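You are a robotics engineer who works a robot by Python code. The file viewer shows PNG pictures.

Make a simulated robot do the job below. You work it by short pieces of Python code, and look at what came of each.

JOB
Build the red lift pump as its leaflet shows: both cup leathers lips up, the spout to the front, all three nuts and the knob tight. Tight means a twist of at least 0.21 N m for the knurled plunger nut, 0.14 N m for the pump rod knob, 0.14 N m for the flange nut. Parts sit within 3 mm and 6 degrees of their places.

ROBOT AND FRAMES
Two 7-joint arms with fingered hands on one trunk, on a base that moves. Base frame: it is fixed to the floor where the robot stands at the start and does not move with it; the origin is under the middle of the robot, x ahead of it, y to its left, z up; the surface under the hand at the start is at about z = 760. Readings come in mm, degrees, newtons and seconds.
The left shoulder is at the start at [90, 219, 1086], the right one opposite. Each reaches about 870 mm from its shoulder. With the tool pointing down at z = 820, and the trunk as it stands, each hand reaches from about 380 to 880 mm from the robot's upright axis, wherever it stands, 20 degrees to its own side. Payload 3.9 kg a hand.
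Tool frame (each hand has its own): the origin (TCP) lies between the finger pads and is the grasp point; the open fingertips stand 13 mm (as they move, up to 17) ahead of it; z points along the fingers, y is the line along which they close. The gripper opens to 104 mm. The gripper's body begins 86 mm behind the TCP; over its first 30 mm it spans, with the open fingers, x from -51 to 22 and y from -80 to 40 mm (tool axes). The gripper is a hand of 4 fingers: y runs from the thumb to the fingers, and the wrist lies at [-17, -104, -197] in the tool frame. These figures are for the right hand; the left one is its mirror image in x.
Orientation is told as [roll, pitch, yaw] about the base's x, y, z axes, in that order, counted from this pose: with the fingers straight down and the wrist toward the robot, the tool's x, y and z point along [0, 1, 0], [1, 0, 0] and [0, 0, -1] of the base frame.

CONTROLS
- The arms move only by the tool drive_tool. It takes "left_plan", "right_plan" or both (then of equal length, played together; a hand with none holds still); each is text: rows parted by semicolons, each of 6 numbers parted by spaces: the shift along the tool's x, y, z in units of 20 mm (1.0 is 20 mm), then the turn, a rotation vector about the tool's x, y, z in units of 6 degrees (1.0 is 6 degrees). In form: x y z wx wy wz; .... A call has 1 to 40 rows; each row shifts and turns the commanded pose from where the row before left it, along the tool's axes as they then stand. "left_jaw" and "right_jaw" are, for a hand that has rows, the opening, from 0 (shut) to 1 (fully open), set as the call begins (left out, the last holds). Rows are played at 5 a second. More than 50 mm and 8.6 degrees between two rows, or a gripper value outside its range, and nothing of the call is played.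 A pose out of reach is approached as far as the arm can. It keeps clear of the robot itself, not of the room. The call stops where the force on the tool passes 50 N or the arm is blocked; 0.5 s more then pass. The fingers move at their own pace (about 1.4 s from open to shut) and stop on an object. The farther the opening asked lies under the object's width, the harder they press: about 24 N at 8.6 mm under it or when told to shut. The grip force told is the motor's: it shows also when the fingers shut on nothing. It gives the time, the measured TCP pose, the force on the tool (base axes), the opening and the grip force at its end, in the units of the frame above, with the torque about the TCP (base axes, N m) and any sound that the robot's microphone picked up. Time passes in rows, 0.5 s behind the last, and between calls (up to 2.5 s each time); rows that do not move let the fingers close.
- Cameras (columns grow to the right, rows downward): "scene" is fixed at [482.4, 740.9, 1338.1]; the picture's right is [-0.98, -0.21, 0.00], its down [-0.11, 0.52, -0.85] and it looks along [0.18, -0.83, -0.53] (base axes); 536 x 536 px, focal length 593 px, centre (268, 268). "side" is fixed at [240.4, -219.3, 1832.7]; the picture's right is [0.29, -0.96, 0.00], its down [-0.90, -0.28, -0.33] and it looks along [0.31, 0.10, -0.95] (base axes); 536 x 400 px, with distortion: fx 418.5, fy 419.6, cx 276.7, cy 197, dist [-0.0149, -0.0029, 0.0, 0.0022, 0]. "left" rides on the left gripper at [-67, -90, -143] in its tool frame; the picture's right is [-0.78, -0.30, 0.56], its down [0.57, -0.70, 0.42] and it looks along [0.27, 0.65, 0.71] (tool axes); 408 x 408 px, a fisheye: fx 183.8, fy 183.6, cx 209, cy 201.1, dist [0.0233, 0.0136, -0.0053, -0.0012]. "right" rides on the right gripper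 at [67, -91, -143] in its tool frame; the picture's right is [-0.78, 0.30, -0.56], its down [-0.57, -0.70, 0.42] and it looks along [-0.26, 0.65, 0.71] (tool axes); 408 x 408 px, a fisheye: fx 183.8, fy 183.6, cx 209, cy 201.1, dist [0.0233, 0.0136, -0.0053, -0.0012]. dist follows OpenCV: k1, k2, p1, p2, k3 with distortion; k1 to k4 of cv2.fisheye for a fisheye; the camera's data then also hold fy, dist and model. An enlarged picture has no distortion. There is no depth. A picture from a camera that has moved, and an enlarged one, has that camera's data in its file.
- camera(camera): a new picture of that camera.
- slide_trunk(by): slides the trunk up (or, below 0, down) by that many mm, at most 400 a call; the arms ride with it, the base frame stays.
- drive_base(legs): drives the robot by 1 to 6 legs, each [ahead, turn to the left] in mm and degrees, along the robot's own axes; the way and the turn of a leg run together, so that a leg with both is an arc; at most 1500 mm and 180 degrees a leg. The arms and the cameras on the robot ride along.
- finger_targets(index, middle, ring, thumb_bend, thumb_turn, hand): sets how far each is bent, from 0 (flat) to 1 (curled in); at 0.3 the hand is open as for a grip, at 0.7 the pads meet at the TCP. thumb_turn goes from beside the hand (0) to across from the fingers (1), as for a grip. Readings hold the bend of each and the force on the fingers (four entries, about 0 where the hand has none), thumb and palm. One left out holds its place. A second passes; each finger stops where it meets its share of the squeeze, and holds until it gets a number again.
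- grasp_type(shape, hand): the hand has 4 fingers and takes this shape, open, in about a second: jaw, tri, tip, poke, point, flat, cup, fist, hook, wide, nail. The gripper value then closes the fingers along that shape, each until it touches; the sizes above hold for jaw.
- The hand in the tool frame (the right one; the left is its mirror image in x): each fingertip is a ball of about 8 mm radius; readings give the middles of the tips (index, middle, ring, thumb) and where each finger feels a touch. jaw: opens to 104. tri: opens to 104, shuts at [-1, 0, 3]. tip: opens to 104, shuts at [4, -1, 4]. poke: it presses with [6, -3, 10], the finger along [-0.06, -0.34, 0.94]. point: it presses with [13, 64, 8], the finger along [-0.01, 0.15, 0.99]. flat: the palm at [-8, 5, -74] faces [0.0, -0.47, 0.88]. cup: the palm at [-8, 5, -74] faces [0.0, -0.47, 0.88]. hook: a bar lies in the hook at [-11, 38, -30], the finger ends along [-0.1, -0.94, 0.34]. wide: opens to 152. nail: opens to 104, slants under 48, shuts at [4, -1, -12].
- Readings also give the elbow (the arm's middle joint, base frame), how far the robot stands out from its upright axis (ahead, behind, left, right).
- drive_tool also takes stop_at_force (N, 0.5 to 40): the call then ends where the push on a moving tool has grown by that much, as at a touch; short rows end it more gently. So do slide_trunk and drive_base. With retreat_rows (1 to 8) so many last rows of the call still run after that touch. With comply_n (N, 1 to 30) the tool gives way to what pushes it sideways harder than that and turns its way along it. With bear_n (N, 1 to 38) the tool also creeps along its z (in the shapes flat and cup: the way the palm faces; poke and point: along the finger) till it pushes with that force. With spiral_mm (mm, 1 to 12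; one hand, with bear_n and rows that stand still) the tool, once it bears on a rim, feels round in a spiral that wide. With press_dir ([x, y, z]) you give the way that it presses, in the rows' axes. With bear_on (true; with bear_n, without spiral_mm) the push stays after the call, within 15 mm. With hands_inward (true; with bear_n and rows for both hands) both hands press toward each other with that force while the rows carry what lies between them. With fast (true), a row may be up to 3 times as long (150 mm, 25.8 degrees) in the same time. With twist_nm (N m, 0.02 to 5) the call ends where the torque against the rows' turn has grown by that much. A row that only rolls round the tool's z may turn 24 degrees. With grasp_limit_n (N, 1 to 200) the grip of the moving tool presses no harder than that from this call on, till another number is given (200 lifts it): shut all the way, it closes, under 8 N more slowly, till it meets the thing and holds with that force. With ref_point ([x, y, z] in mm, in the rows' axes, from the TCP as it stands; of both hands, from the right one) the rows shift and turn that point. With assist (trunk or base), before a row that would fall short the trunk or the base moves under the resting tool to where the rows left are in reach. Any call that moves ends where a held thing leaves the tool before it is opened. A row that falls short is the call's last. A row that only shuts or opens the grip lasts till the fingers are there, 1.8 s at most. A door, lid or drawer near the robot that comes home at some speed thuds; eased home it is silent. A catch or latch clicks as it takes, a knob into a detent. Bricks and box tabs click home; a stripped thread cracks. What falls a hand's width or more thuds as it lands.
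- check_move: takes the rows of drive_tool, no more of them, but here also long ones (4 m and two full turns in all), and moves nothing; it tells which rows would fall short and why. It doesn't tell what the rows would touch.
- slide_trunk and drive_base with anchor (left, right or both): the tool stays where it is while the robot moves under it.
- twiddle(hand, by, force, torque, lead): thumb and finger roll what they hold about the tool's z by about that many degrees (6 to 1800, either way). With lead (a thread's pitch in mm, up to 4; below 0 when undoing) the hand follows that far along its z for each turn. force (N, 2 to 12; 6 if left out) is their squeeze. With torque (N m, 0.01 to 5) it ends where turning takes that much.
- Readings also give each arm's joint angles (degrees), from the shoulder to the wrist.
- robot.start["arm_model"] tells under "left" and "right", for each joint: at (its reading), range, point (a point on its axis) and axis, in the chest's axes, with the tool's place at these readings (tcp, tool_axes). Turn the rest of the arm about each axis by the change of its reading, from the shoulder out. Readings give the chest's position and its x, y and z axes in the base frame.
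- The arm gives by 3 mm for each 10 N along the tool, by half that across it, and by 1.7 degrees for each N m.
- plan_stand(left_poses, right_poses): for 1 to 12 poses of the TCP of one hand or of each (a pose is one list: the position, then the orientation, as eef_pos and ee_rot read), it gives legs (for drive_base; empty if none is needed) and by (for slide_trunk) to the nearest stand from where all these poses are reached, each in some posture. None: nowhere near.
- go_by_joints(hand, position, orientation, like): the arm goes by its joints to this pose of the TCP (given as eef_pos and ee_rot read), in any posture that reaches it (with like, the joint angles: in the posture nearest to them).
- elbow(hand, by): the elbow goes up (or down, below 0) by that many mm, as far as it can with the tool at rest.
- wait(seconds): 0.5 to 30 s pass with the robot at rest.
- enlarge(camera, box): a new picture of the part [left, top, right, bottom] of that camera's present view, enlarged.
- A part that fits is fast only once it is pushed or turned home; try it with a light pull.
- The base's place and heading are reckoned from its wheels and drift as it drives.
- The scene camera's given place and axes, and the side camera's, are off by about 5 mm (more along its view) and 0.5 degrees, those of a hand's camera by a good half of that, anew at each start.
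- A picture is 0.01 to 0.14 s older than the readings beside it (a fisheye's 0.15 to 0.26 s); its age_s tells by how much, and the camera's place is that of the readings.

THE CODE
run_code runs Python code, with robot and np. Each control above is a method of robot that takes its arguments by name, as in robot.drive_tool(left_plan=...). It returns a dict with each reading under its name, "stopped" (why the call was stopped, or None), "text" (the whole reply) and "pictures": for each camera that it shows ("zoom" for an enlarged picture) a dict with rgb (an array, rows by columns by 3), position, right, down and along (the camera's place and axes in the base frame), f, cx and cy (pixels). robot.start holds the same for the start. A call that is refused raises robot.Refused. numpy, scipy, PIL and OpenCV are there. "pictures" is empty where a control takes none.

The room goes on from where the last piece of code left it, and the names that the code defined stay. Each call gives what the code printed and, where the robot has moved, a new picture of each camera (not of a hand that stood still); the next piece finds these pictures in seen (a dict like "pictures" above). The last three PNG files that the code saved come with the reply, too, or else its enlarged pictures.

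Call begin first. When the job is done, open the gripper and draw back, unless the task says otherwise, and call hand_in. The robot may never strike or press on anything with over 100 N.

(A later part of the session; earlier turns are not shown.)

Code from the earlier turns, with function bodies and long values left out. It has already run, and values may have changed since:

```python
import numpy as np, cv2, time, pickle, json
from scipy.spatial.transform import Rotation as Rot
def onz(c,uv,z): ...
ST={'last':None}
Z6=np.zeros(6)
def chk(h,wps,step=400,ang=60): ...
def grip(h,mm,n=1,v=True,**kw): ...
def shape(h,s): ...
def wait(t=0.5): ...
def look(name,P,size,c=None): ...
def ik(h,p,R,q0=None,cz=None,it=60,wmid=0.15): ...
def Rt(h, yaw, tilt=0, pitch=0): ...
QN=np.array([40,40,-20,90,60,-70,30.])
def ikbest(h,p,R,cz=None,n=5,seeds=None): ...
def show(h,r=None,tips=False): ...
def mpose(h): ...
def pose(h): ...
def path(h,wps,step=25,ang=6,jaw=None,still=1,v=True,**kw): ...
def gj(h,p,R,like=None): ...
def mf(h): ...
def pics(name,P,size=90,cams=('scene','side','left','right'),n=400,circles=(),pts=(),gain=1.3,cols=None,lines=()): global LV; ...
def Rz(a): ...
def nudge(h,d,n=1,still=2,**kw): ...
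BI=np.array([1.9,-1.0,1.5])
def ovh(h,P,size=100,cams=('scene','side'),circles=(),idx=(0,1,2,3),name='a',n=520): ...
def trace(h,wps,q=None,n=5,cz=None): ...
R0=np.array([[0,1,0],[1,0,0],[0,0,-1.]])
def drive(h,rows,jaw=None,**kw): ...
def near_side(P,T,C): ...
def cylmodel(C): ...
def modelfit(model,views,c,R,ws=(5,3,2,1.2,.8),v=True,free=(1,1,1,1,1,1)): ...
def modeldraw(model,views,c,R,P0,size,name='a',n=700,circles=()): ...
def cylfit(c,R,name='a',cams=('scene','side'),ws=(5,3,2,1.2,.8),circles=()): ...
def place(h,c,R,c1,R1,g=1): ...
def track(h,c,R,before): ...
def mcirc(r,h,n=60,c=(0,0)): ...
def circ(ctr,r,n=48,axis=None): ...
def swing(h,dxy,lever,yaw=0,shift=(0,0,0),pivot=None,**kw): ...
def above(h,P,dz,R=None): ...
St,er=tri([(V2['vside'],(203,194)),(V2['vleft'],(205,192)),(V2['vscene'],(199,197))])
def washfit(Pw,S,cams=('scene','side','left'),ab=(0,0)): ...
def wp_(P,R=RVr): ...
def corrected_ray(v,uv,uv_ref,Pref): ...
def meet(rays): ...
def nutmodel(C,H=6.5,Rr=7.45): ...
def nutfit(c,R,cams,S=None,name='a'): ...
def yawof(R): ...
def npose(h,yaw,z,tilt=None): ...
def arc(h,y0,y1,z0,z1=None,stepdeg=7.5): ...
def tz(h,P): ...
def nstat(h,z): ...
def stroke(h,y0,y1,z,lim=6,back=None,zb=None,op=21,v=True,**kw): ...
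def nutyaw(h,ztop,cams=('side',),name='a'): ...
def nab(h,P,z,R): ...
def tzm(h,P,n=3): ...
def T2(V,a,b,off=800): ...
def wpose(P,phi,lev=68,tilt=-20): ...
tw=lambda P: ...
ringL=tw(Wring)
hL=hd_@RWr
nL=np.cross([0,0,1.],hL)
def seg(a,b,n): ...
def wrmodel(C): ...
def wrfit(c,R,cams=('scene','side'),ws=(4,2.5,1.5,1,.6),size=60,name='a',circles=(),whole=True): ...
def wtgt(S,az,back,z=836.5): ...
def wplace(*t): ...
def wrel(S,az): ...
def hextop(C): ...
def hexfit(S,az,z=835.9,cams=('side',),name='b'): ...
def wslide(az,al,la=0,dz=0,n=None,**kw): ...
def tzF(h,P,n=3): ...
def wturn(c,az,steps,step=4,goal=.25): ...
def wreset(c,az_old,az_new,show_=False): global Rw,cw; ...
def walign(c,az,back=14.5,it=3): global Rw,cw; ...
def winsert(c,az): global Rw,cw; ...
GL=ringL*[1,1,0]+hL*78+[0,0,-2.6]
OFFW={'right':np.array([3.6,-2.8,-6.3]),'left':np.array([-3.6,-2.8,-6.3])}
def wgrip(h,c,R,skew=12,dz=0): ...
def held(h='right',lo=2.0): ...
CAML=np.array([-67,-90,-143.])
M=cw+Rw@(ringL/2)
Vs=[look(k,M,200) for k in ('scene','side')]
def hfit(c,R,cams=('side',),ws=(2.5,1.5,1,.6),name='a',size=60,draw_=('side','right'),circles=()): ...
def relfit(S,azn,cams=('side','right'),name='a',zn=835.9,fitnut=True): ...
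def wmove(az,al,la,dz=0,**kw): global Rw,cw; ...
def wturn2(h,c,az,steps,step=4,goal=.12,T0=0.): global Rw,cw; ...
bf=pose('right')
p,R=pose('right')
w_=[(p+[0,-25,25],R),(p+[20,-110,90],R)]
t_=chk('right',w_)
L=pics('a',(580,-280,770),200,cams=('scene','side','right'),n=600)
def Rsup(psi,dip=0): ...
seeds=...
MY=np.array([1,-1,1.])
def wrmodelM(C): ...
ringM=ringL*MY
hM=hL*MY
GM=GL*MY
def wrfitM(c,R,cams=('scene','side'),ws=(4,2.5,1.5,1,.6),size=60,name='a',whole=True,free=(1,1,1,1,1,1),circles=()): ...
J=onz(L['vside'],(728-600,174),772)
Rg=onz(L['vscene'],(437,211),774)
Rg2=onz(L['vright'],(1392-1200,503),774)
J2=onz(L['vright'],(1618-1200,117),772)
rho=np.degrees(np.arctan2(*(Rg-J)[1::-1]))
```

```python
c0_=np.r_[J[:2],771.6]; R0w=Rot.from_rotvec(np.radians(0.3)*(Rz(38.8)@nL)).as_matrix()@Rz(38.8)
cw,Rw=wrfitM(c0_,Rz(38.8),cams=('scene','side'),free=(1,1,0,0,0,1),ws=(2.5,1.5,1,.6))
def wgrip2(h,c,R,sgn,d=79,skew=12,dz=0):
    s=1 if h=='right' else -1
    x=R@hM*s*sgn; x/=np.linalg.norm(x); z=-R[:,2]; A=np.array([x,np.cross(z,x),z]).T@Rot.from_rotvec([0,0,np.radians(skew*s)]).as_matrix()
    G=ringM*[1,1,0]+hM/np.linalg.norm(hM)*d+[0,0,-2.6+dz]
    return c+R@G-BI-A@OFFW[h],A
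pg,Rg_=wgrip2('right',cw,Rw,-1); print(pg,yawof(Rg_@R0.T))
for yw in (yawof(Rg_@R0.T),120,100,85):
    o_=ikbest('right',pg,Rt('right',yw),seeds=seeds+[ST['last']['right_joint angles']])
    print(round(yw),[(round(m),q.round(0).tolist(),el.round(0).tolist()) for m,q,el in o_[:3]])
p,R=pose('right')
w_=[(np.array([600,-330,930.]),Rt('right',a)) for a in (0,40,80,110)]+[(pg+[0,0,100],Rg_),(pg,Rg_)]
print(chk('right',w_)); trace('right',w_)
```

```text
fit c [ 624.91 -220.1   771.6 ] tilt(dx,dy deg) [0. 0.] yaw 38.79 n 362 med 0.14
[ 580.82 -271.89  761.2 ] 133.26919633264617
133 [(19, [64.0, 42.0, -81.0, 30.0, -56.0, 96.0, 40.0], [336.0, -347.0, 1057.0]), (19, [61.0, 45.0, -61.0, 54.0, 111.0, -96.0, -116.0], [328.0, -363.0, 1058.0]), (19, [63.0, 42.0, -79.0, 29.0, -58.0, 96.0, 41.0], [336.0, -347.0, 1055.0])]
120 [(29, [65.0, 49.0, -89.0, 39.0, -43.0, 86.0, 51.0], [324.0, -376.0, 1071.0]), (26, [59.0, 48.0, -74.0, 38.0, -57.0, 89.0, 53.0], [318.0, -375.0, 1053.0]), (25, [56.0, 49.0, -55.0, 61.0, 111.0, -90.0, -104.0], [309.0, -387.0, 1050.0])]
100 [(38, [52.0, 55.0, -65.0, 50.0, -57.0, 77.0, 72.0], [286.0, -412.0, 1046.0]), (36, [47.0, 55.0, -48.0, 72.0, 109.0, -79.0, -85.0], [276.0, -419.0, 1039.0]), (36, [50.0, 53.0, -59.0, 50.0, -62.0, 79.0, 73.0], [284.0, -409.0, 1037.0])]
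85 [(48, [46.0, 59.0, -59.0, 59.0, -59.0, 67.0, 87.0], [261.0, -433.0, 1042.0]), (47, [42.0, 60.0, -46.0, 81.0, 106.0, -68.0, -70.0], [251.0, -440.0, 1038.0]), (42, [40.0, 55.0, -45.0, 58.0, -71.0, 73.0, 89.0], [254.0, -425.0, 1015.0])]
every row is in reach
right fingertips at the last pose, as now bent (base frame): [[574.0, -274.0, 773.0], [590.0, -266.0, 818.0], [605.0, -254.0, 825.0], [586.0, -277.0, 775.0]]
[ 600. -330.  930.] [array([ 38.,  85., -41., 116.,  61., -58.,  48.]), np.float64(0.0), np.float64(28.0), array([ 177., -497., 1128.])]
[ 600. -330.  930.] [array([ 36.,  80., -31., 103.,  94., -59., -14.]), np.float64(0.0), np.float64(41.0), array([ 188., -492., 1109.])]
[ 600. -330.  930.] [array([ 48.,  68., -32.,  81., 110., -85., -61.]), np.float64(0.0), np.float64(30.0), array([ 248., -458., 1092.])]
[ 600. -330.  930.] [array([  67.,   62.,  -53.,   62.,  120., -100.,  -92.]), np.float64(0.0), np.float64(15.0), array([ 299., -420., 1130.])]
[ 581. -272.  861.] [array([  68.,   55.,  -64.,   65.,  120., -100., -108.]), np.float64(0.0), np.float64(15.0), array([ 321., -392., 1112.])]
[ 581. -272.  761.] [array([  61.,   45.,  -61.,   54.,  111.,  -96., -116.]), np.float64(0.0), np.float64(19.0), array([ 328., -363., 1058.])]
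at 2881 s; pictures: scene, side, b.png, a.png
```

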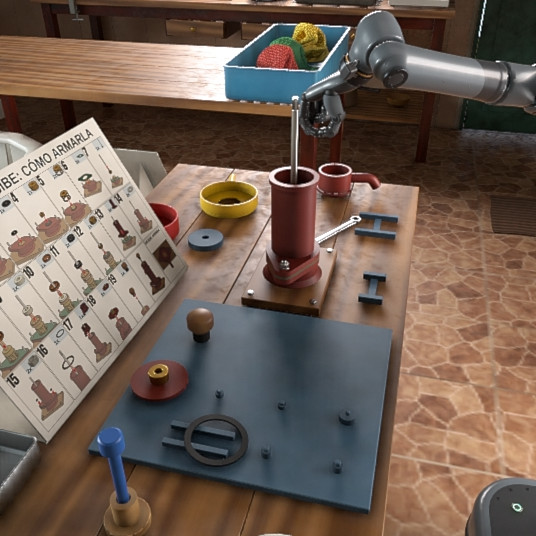

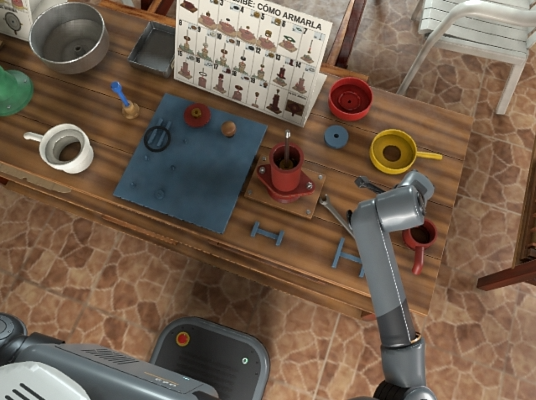

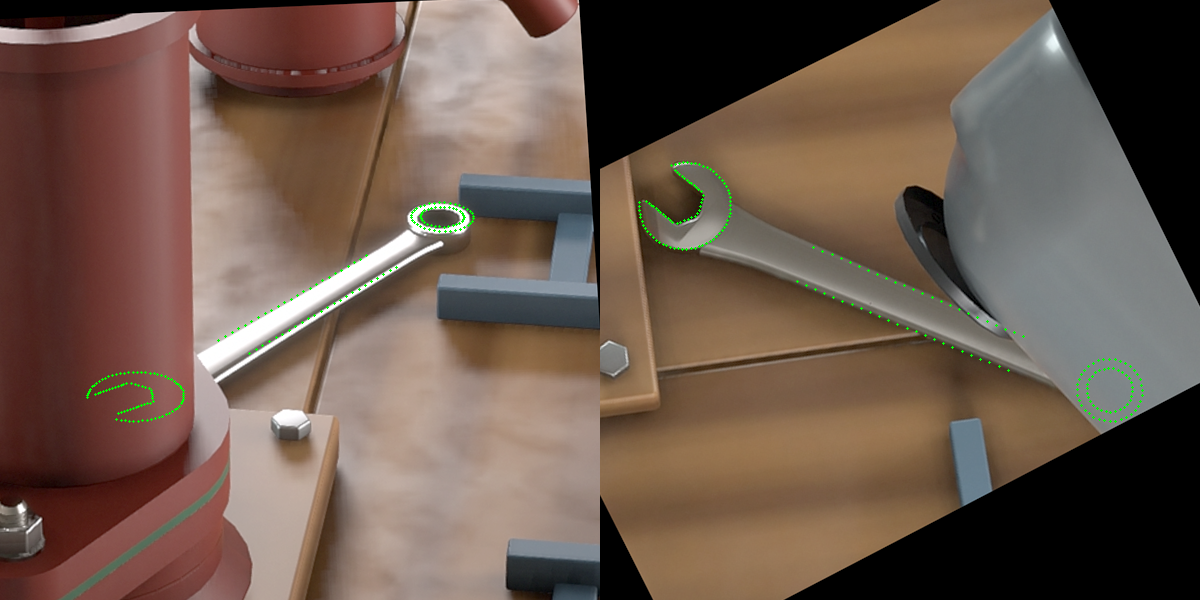

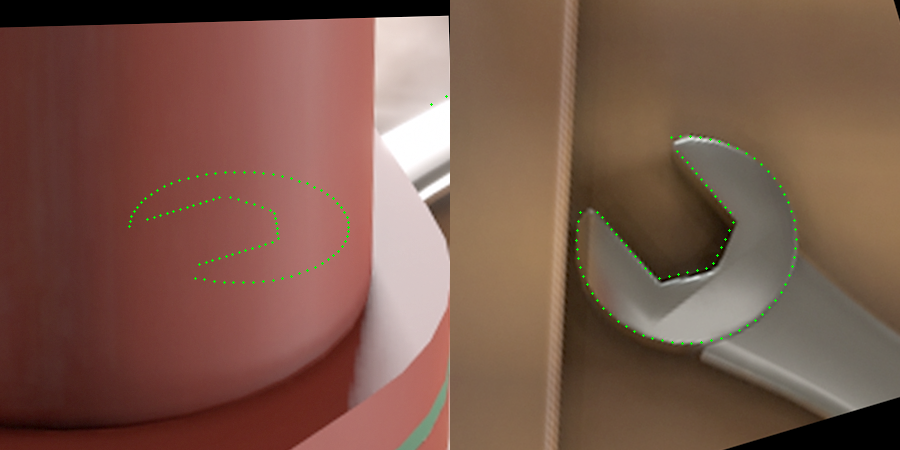

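```python
def lgrip(c,R,d=33,off=(-1,0,3)):
    # left hand, flats grip, thumb on top, jaw on the index side
    x=-(R@hM); x/=np.linalg.norm(x); y=-R[:,2]; A=np.array([x,y,np.cross(x,y)]).T
    G=ringM*[1,1,0]+hM/np.linalg.norm(hM)*d+[0,0,-2.8]
    return c+R@G-BI-A@(np.array(off,float)*[-1,1,1]),A
for dyaw in (0,-15,-30):
    G_=cw+Rw@GM; Q=Rz(dyaw); c_=G_+Q@(cw-G_)+[0,0,62]; R_=Q@Rw
    pl,Al=lgrip(c_,R_); o_=ikbest('left',pl,Al,seeds=seeds+[[30,35,-40,85,-90,55,-55]])
    print(dyaw,pl.round(0),np.degrees(np.arctan2(Al[1,2],Al[0,2])).round(0),'cam',(pl+Al@CAML).round(0),'wrist',(pl+Al@[17,-104,-197]).round(0))
    for m,q,el in o_[:6]: print('    ',round(m),q.round(0).tolist(),el.round(0).tolist())
for az_ in (9,-20,-50):
    pl,Al=lgrip(np.r_[St[:2],837.3],Rz(az_)); o_=ikbest('left',pl,Al,seeds=seeds+[[30,35,-40,85,-90,55,-55]])
    print('nut',az_,pl.round(0),np.degrees(np.arctan2(Al[1,2],Al[0,2])).round(0),'cam',(pl+Al@CAML).round(0))
    for m,q,el in o_[:6]: print('    ',round(m),q.round(0).tolist(),el.round(0).tolist())
print(ST['last']['left_joint angles'])
```

```text
0 [ 552. -312.  829.] -35.0 cam [ 473. -175.  919.] wrist [ 380. -213.  933.]
     20 [69.0, -3.0, -93.0, 70.0, 11.0, -52.0, -92.0] [331.0, 123.0, 1011.0]
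     19 [66.0, -4.0, -91.0, 69.0, 10.0, -53.0, -95.0] [326.0, 124.0, 1001.0]
     17 [91.0, -6.0, -96.0, 60.0, -143.0, 44.0, 84.0] [345.0, 82.0, 1108.0]
     17 [92.0, -6.0, -98.0, 60.0, -142.0, 43.0, 85.0] [344.0, 78.0, 1113.0]
     16 [56.0, -7.0, -82.0, 68.0, 2.0, -54.0, -106.0] [300.0, 123.0, 963.0]
     16 [93.0, -7.0, -98.0, 60.0, -141.0, 43.0, 86.0] [343.0, 76.0, 1117.0]
-15 [ 544. -303.  829.] -50.0 cam [ 503. -151.  919.] wrist [ 404. -164.  933.]
     29 [69.0, 6.0, -94.0, 79.0, 12.0, -39.0, -102.0] [349.0, 169.0, 1018.0]
     27 [59.0, 4.0, -85.0, 78.0, 11.0, -42.0, -116.0] [325.0, 172.0, 977.0]
     21 [84.0, 5.0, -91.0, 69.0, -143.0, 33.0, 65.0] [366.0, 140.0, 1091.0]
     18 [74.0, 6.0, -81.0, 70.0, -146.0, 37.0, 53.0] [358.0, 158.0, 1047.0]
     17 [71.0, 6.0, -79.0, 70.0, -147.0, 37.0, 50.0] [355.0, 161.0, 1037.0]
     15 [68.0, 5.0, -75.0, 70.0, -149.0, 39.0, 46.0] [349.0, 165.0, 1021.0]
-30 [ 538. -293.  829.] -65.0 cam [ 538. -135.  919.] wrist [ 439. -122.  933.]
     37 [74.0, 14.0, -99.0, 82.0, 19.0, -22.0, -110.0] [365.0, 198.0, 1049.0]
     37 [69.0, 14.0, -93.0, 83.0, 23.0, -25.0, -122.0] [356.0, 204.0, 1025.0]
     35 [81.0, 12.0, -93.0, 68.0, -114.0, 16.0, 26.0] [372.0, 177.0, 1085.0]
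     34 [62.0, 11.0, -71.0, 68.0, -122.0, 29.0, 6.0] [344.0, 200.0, 1001.0]
     33 [60.0, 10.0, -69.0, 68.0, -123.0, 30.0, 4.0] [339.0, 200.0, 993.0]
     32 [57.0, 9.0, -65.0, 69.0, -126.0, 32.0, 1.0] [330.0, 200.0, 979.0]
nut 9 [522. -92. 833.] -65.0 cam [521.  66. 923.]
     44 [26.0, 35.0, -43.0, 100.0, -118.0, 43.0, -24.0] [224.0, 358.0, 918.0]
     44 [25.0, 33.0, -41.0, 100.0, -119.0, 45.0, -25.0] [219.0, 354.0, 912.0]
     44 [34.0, 41.0, -52.0, 100.0, -114.0, 36.0, -18.0] [251.0, 376.0, 953.0]
     44 [67.0, 50.0, -88.0, 100.0, -111.0, 14.0, 7.0] [329.0, 374.0, 1083.0]
     32 [63.0, 51.0, -97.0, 112.0, 8.0, -17.0, -115.0] [317.0, 384.0, 1067.0]
     30 [59.0, 51.0, -92.0, 114.0, 16.0, -20.0, -126.0] [307.0, 389.0, 1049.0]
nut -20 [513. -34. 833.] -94.0 cam [589. 105. 923.]
     59 [37.0, 46.0, -53.0, 85.0, -69.0, 54.0, -76.0] [256.0, 392.0, 974.0]
     56 [32.0, 41.0, -45.0, 85.0, -77.0, 59.0, -75.0] [244.0, 380.0, 950.0]
     50 [28.0, 36.0, -37.0, 84.0, -85.0, 65.0, -74.0] [231.0, 364.0, 927.0]
     47 [26.0, 33.0, -33.0, 84.0, -89.0, 68.0, -73.0] [225.0, 354.0, 916.0]
     38 [20.0, 25.0, -26.0, 106.0, 76.0, -77.0, 127.0] [200.0, 327.0, 888.0]
     38 [26.0, 38.0, -36.0, 106.0, 86.0, -65.0, 129.0] [224.0, 372.0, 928.0]
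nut -50 [535.  23. 833.] -124.0 cam [670. 105. 923.]
     27 [53.0, 36.0, -60.0, 50.0, -59.0, 88.0, -111.0] [322.0, 330.0, 1005.0]
     27 [53.0, 35.0, -60.0, 50.0, -59.0, 88.0, -111.0] [321.0, 330.0, 1004.0]
     26 [50.0, 36.0, -45.0, 72.0, 112.0, -89.0, 91.0] [314.0, 339.0, 999.0]
     24 [51.0, 34.0, -53.0, 49.0, -65.0, 91.0, -110.0] [318.0, 326.0, 994.0]
     23 [48.0, 34.0, -41.0, 72.0, 108.0, -92.0, 92.0] [310.0, 334.0, 988.0]
     22 [49.0, 32.0, -49.0, 49.0, -69.0, 93.0, -109.0] [315.0, 321.0, 987.0]
[37.4, 132.3, -84.2, 106.6, 74.0, -25.0, 73.4]
at 2881 s; pictures: none, as the robot has not moved
```

```python
p,R=pose('left')
w_=[(p+[0,0,60],R),(np.array([380,600,1050.]),Rt('left',40))]
t_=chk('left',w_); assert 'every row' in t_,t_
path('left',w_,step=25)
pA=np.array([430,270,1000.]); o_=ik('left',pA,Rsup(-70),[30,35,-43,95,-110,45,-30]); print(o_)
r=gj('left',pA,Rsup(-70),like=[float(x) for x in o_[0]])
shape('left','tri'); grip('left',24,n=4); show('left',tips=True); print(ST['last']['left_joint angles'])
```

```text
l t=2883.3 p=[380.6, 600.0, 1049.7] rpy=[-0.1, -0.3, 40.0] F=[0.1, -0.8, -0.2] T=[0.01, 0.06, 0.02] w=22.2 g=0.0 ff=[0.0, 0.0, 0.0, 0.0, 0.1, 0.0] j2:0
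(array([-25.92,  69.27,  23.09, 112.21, -57.93,  72.18, -70.65]), np.float64(2.390321606861896e-13), 31.793088933586517, array([  12.52,  494.92, 1043.65]))
code450:6: UserWarning: Gimbal lock detected. Setting third angle to zero since it is not possible to uniquely determine all angles.
  r=gj('left',pA,Rsup(-70),like=[float(x) for x in o_[0]])
l t=2887.5 p=[430.7, 269.0, 1001.1] rpy=[-152.9, 89.9, -42.9] F=[-0.3, 0.7, 0.5] T=[-0.01, 0.02, -0.02] w=22.2 g=0.1 ff=[0.0, 0.0, 0.0, 0.0, 0.0, 0.1] j4:32
   q [-26.2, 69.8, 23.1, 112.3, -57.3, 71.8, -70.8] elbow [14.6, 494.5, 1046.4]
l t=2890.8 p=[430.8, 269.0, 1001.1] rpy=[-171.9, 89.9, -61.9] F=[0.5, 0.1, -0.5] T=[0.02, 0.02, 0.04] w=23.8 g=0.1 ff=[0.1, 0.1, 0.0, 0.1, 0.0, 0.0] j4:32
   tips=[[-7.8, 19.1, 3.4], [11.5, 20.5, 4.1], [30.1, -7.1, -53.8], [-0.6, -20.6, 3.4]] bend=[0.61, 0.61, 0.95, 0.61, 1.0]
l t=2890.8 p=[430.8, 269.0, 1001.1] rpy=[-171.9, 89.9, -61.9] F=[0.5, 0.1, -0.5] T=[0.02, 0.02, 0.04] w=23.8 g=0.1 ff=[0.1, 0.1, 0.0, 0.1, 0.0, 0.0] j4:32
   tips=[[-7.8, 19.1, 3.4], [11.5, 20.5, 4.1], [30.1, -7.1, -53.8], [-0.6, -20.6, 3.4]] bend=[0.61, 0.61, 0.95, 0.61, 1.0]
[-26.2, 69.8, 23.1, 112.3, -57.3, 71.8, -70.8]
at 2891 s; pictures: scene, left, side
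```

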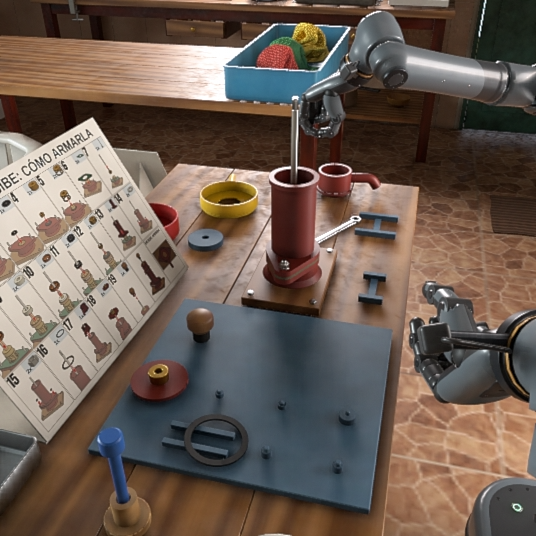

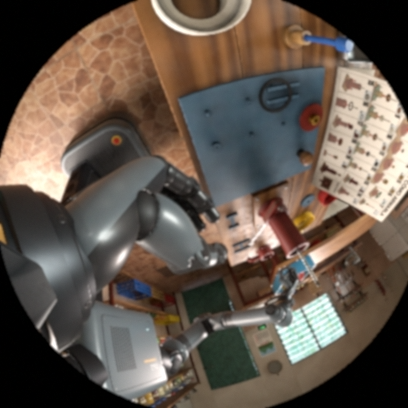

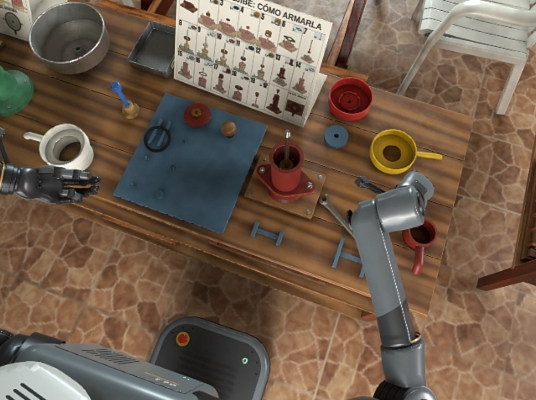

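```python
w_=[(np.array([440,120,940.]),Rsup(-68)),(np.array([450,-40,900.]),Rsup(-65))]
t_=chk('left',w_); assert 'every row' in t_,t_
path('left',w_,step=20,still=3); print(ST['last']['left_joint angles'],ST['last']['left_elbow'])
p,R=mpose('left')
def toolgrid(h,ys,zs,x=0):
    p,R=mpose(h); return [(p+BI+R@[x,y,zs[0]],p+BI+R@[x,y,zs[1]]) for y in ys]
L=pics('a',p+R@[0,0,-50],200,cams=('scene','side','right'),n=600,lines=toolgrid('left',(0,40,50,60),(-120,10),x=0))
```

```text
l t=2895.1 p=[450.5, -39.3, 899.5] rpy=[-175.7, 89.8, -60.8] F=[-0.3, 0.8, -1.3] T=[0.02, -0.02, 0.0] w=23.8 g=0.1 ff=[0.0, 0.1, 0.0, 0.1, 0.0, 0.1] j4:21
[20.8, 51.6, -37.7, 122.9, -115.1, 46.5, -13.5] [192.2, 430.7, 958.3]
at 2895 s; pictures: scene, left, side, a.png
```

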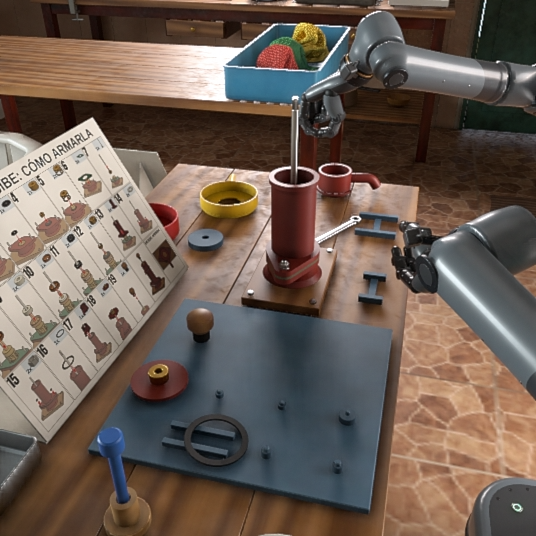

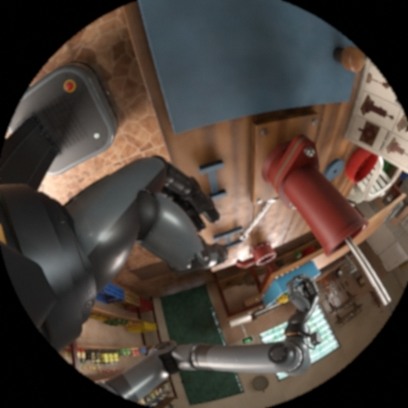

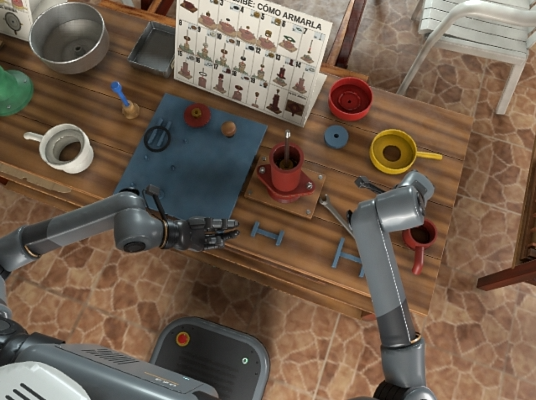

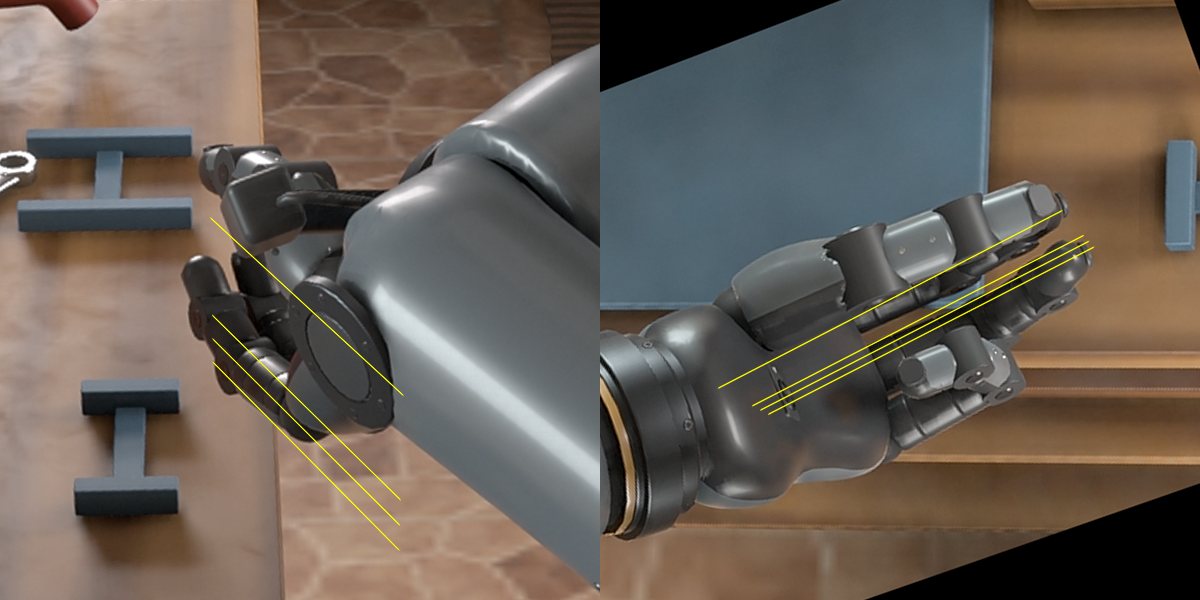

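```python
grip('right',23,n=2,v=False)
w_=[(np.array([600,-350,930.]),Rt('right',a)) for a in (0,40,80,110)]+[(pg+[0,-15,110],Rg_),(pg+[0,0,60],Rg_)]
t_=chk('right',w_); assert 'every row' in t_,t_
path('right',w_,step=20,ang=6); 
r=path('right',[(pg+[0,0,14],Rg_)],step=8,still=3,stop_at_force=4); show('right',tips=True)
G_=cw+Rw@GM
ovh('right',G_+[0,0,8],70,cams=('scene','side','right'),idx=(0,3),circles=[(G_,1.5)])
```

```text
r t=2903.3 p=[580.5, -272.5, 819.5] rpy=[0.1, -0.3, 133.2] F=[0.8, 0.2, -0.1] T=[0.0, 0.0, 0.01] w=22.6 g=0.0 ff=[0.0, 0.1, 0.1, 0.1, 0.0, 0.0] j6:12
r t=2905.9 p=[581.9, -271.1, 775.2] rpy=[0.0, -0.3, 133.1] F=[-1.2, 0.0, 0.5] T=[0.01, -0.02, 0.0] w=22.6 g=0.0 ff=[0.0, 0.0, 0.1, 0.0, 0.0, 0.0] j6:14
r t=2905.9 p=[581.9, -271.1, 775.2] rpy=[0.0, -0.3, 133.1] F=[-1.2, 0.0, 0.5] T=[0.01, -0.02, 0.0] w=22.6 g=0.0 ff=[0.0, 0.0, 0.1, 0.0, 0.0, 0.0] j6:14
   tips=[[9.4, 19.6, -10.6], [-10.8, -3.4, -46.3], [-30.4, -6.7, -54.0], [-0.5, -20.2, -12.7]] bend=[0.72, 0.93, 0.95, 0.5, 1.0]
at 2906 s; pictures: scene, right, side, a.png
```

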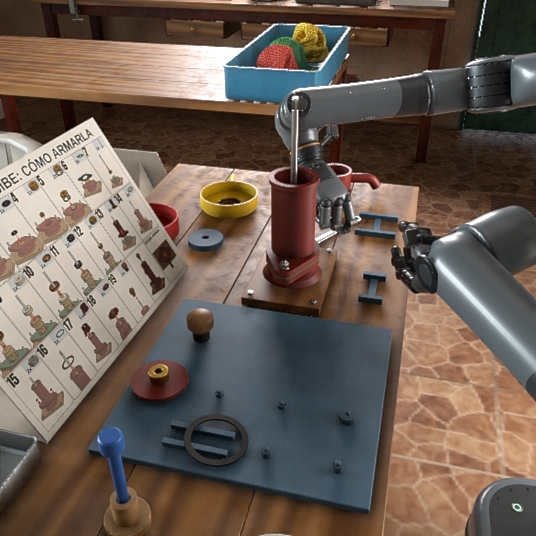

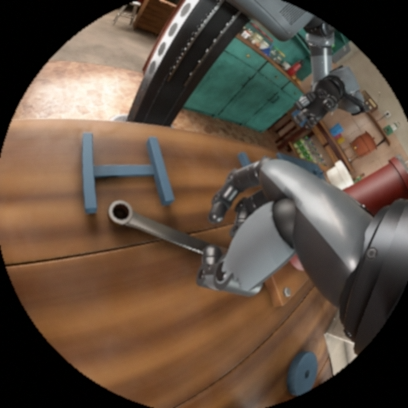

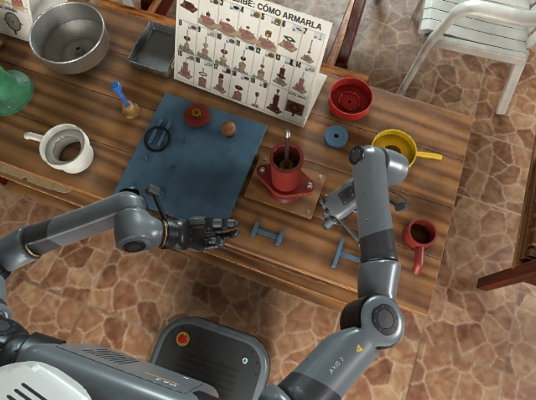

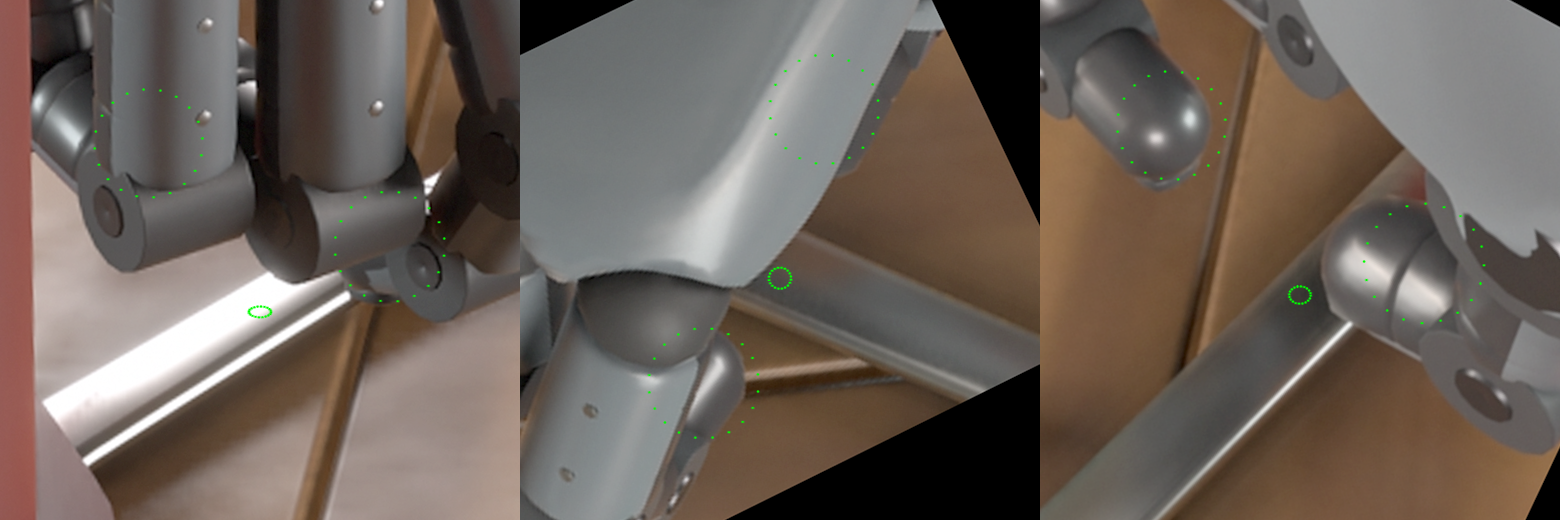

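```python
r=nudge('right',(0,0,-20),n=10,still=1,stop_at_force=2.5); show('right'); assert r['stopped']
r=drive('right',[Z6]*4,bear_n=3); show('right')
r=drive('right',[Z6]*8,jaw=0,grasp_limit_n=6,bear_n=3); show('right',tips=True); print(ST['last']['right_touch'])
bf=pose('right')
r=nudge('right',(0,0,10),n=3,still=3); show('right',tips=True); print(ST['last']['right_touch'],mf('right'))
c_,R_=track('right',cw,Rw,bf)
M=c_+R_@(ringM/2); Vs=[look(k,M,200) for k in ('scene','side','right')]
modeldraw(wrmodelM,Vs,c_,R_,M,190,name='a',n=600)
```

```text
r t=2908.3 p=[581.9, -270.1, 756.8] rpy=[0.0, -0.3, 133.1] F=[0.4, 0.1, 0.2] T=[-0.01, -0.03, -0.03] w=22.7 g=0.0 ff=[0.1, 0.0, 0.1, 0.1, 0.4, 0.1] j6:15
Traceback (most recent call last):
  File "code453", line 1, in <module>
    r=nudge('right',(0,0,-20),n=10,still=1,stop_at_force=2.5); show('right'); assert r['stopped']
                                                                                     ~^^^^^^^^^^^
AssertionError
at 2908 s; pictures: scene, right, side
```

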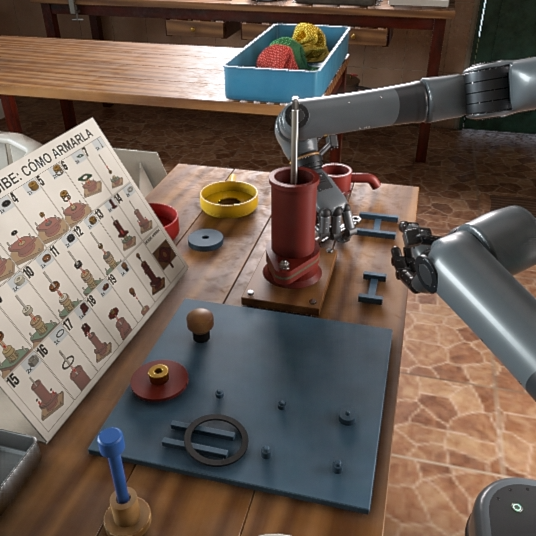

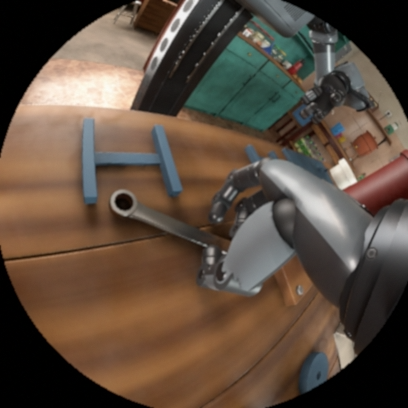

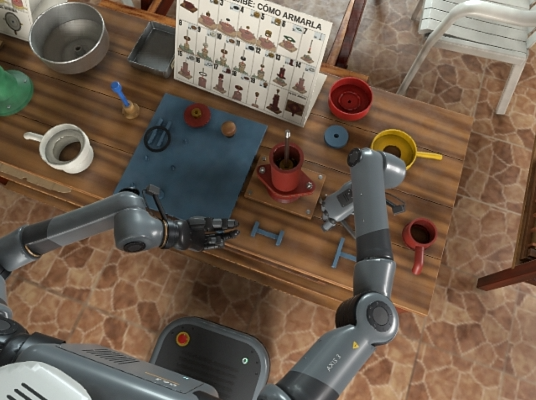

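```python
r=drive('right',[Z6]*5,bear_n=3); show('right'); print(ST['last']['right_touch'])
r=drive('right',[Z6]*8,jaw=0,grasp_limit_n=6,bear_n=3); show('right',tips=True); print(ST['last']['right_touch'])
bf=pose('right')
r=nudge('right',(0,0,10),n=3,still=3); show('right',tips=True); print(ST['last']['right_touch'],mf('right'))
c_,R_=track('right',cw,Rw,bf)
M=c_+R_@(ringM/2); Vs=[look(k,M,200) for k in ('scene','side','right')]
modeldraw(wrmodelM,Vs,c_,R_,M,190,name='a',n=600)
```

```text
r t=2909.6 p=[581.4, -272.2, 755.5] rpy=[0.0, -0.2, 133.1] F=[-0.3, -0.3, 2.4] T=[0.02, 0.02, 0.01] w=23.0 g=0.2 ff=[1.5, 0.0, 0.0, 0.1, 1.1, 0.0] j6:15
[[10.8, 15.2, -4.3], None, None, [4.7, -14.6, -5.5]]
r t=2911.5 p=[581.5, -272.4, 755.2] rpy=[0.0, -0.2, 133.1] F=[0.4, 0.5, 3.6] T=[-0.05, -0.03, -0.01] w=7.5 g=5.1 ff=[5.6, 0.0, 0.1, 0.0, 5.6, 0.0] j6:15
   tips=[[7.8, 6.9, -12.2], [-10.7, -3.1, -52.6], [-29.9, -6.7, -59.8], [0.7, -17.0, -14.4]] bend=[0.75, 0.97, 0.99, 0.5, 1.0]
[[6.9, 1.8, -8.8], None, None, [2.1, -10.8, -9.2]]
r t=2912.8 p=[582.4, -272.0, 763.8] rpy=[0.0, -0.3, 133.1] F=[-0.1, -0.5, -1.0] T=[-0.02, 0.01, -0.01] w=3.0 g=5.5 ff=[6.4, 0.1, 0.0, 0.0, 6.0, 0.0] j6:15
   tips=[[7.6, 5.4, -11.8], [-10.8, -2.2, -56.2], [-30.9, -4.3, -62.4], [0.1, -17.2, -12.3]] bend=[0.76, 1.0, 1.0, 0.5, 1.0]
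[[4.4, -0.6, -7.7], None, None, [3.2, -12.0, -3.6]] [0.09, -0.23, -0.82]
at 2913 s; pictures: scene, right, side, a.png
```

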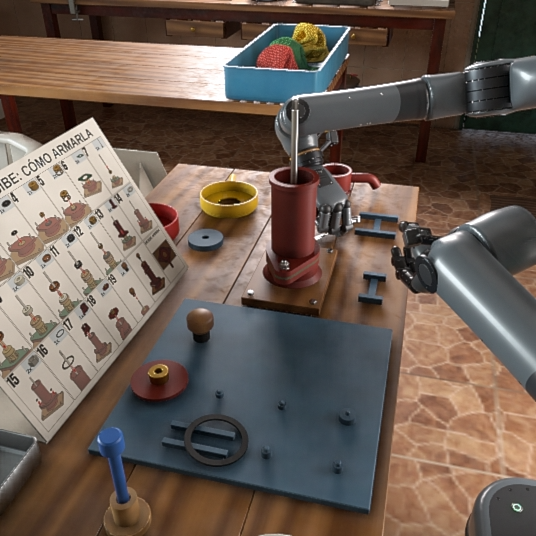

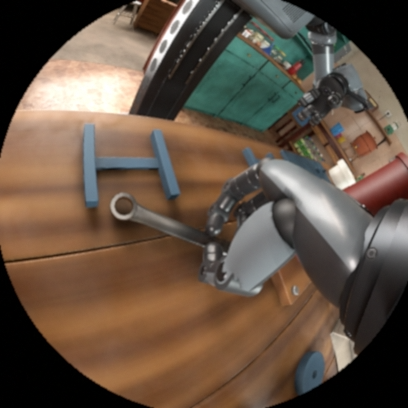

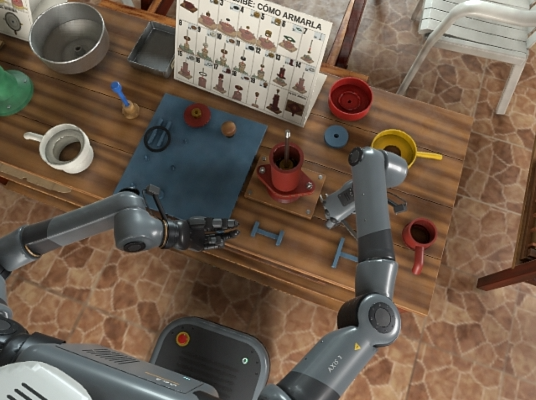

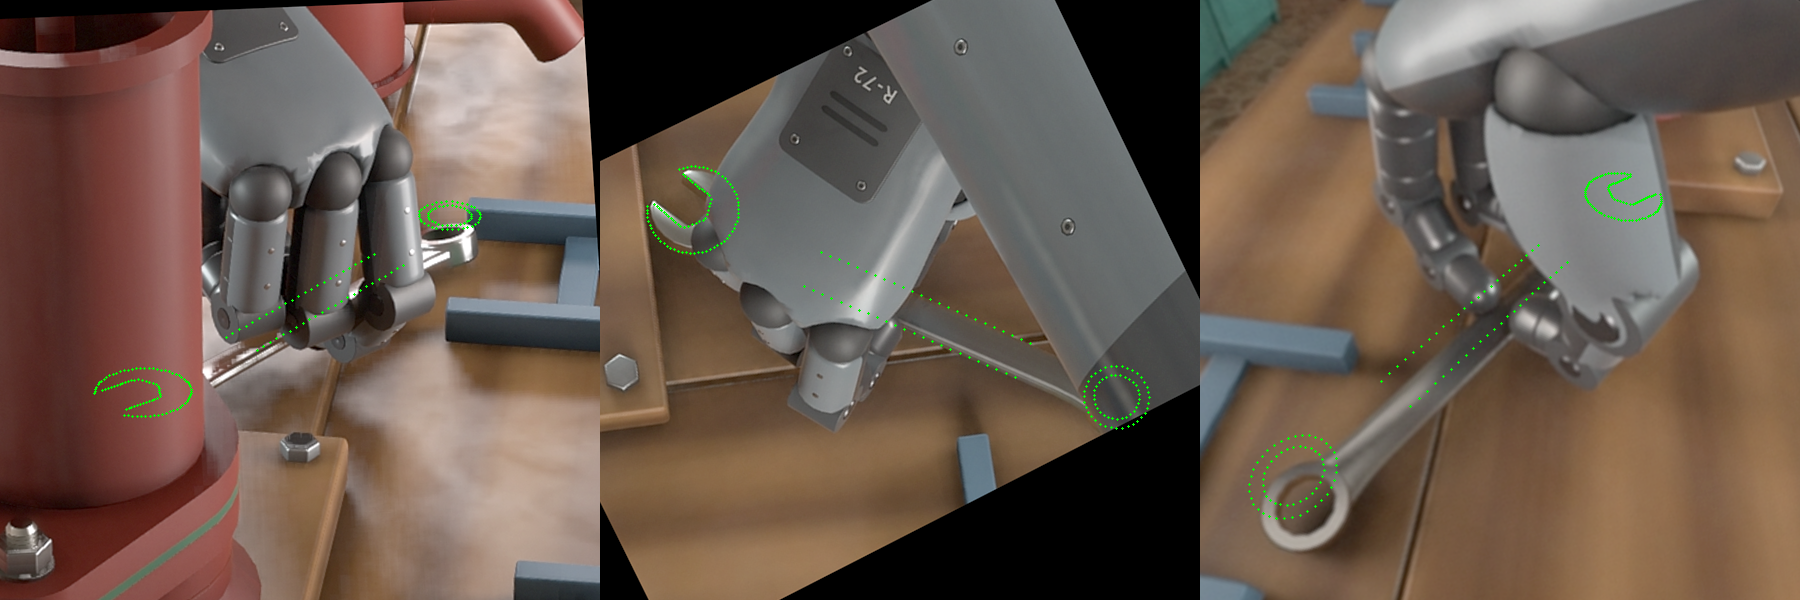

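```python
for i in range(3):
    wait(1.5); L_=ST['last']; print(L_['right_gripper_width'],L_['right_finger forces'],L_['right_touch'],mf('right'))
hd=R_@hM/np.linalg.norm(hM)
Q=Rot.from_rotvec(np.radians(18)*hd).as_matrix(); G_=c_+R_@GM
c1,R1=wrfitM(G_+Q@(c_-G_)-[0,0,5],Q@R_,cams=('scene','side','right'),ws=(4,3,2,1.5,1,.6))
print((c1+R1@ringM).round(1))
```

```text
3.0 [6.4, 0.0, 0.1, 0.1, 5.9, 0.1] [[5.5, -0.5, -6.8], None, None, [3.5, -12.8, -3.7]] [-0.1, -0.11, -0.58]
4.0 [7.6, 0.0, 0.0, 0.0, 6.5, 0.0] [[6.1, 1.1, -8.5], None, None, [2.2, -12.3, -3.4]] [0.07, -0.12, -0.87]
4.0 [7.5, 0.0, 0.0, 0.0, 6.5, 0.1] [[6.4, 0.8, -8.1], None, None, [3.1, -11.8, -3.4]] [-0.01, 0.18, -0.61]
fit c [ 627.59 -220.57  774.26] tilt(dx,dy deg) [ 8.78 -6.99] yaw 38.74 n 446 med 0.07
[ 539.2 -342.5  774.6]
at 2917 s; pictures: scene, left, side, b.png, a.png
```

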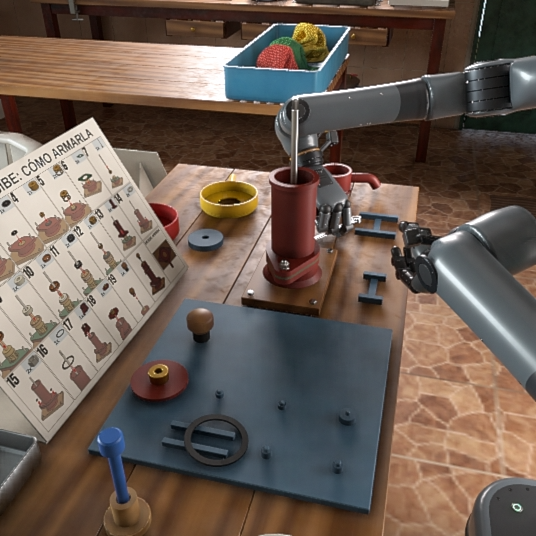

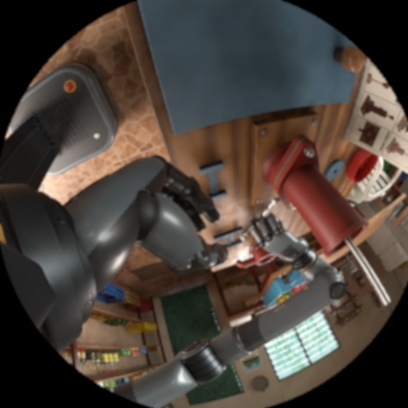

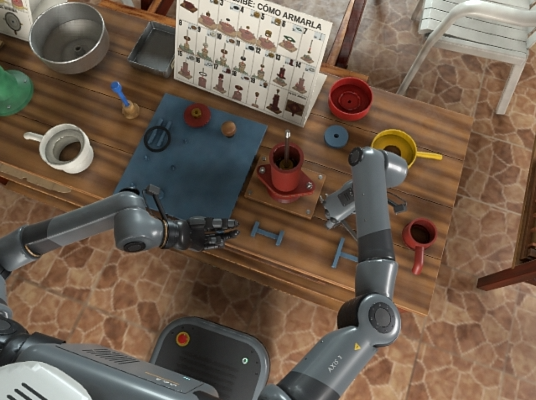

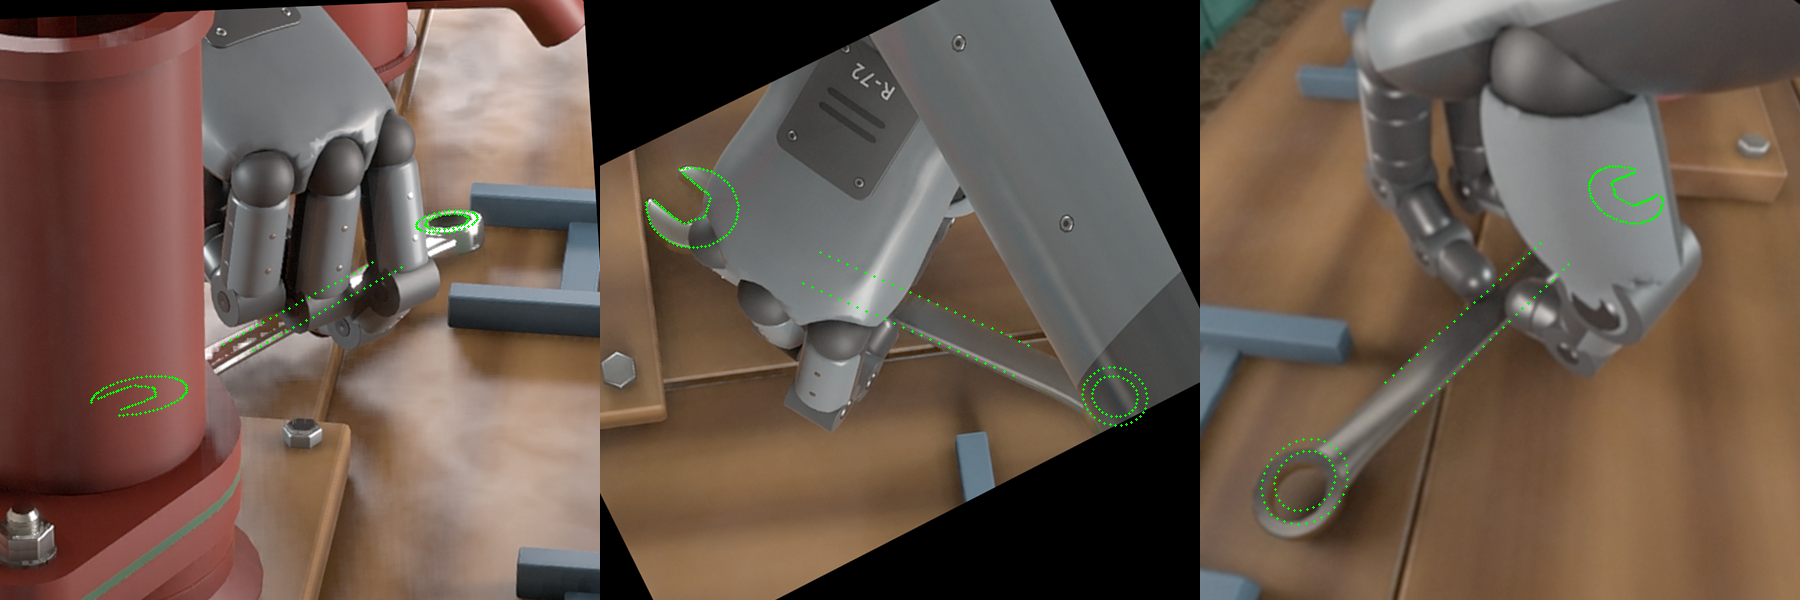

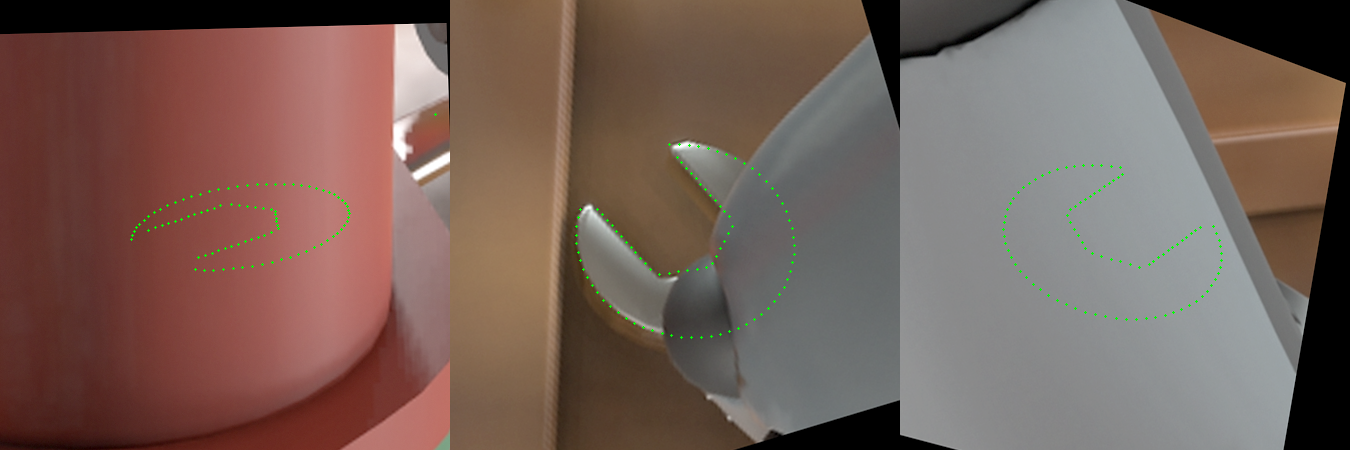

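```python
bf=pose('right')
r=nudge('right',(0,0,12),n=3,still=3); show('right'); print(ST['last']['right_touch'],mf('right'))
for i in range(2):
    wait(1.5); L_=ST['last']; print(L_['right_gripper_width'],L_['right_finger forces'],L_['right_touch'],mf('right'))
c_,R_=track('right',c1,R1,bf)
M=c_+R_@(ringM/2); Vs=[look(k,M,200) for k in ('scene','side','right')]
modeldraw(wrmodelM,Vs,c_,R_,M,190,name='a',n=600)
```

```text
r t=2918.6 p=[580.6, -271.7, 776.4] rpy=[0.0, -0.3, 133.1] F=[0.0, 0.0, -0.3] T=[0.01, 0.01, -0.02] w=4.0 g=6.2 ff=[7.6, 0.0, 0.0, 0.0, 6.5, 0.0] j6:14
[[4.8, 1.1, -8.5], None, None, [2.8, -11.3, -3.3]] [0.3, 0.13, -0.51]
4.0 [7.5, 0.0, 0.1, 0.0, 6.5, 0.0] [[6.0, 1.0, -7.9], None, None, [3.2, -11.7, -3.9]] [0.08, 0.03, -0.89]
4.0 [7.7, 0.0, 0.0, 0.1, 6.4, 0.0] [[6.0, 1.1, -7.8], None, None, [3.1, -12.5, -4.5]] [-0.09, 0.12, -0.8]
at 2922 s; pictures: scene, right, side, a.png
```

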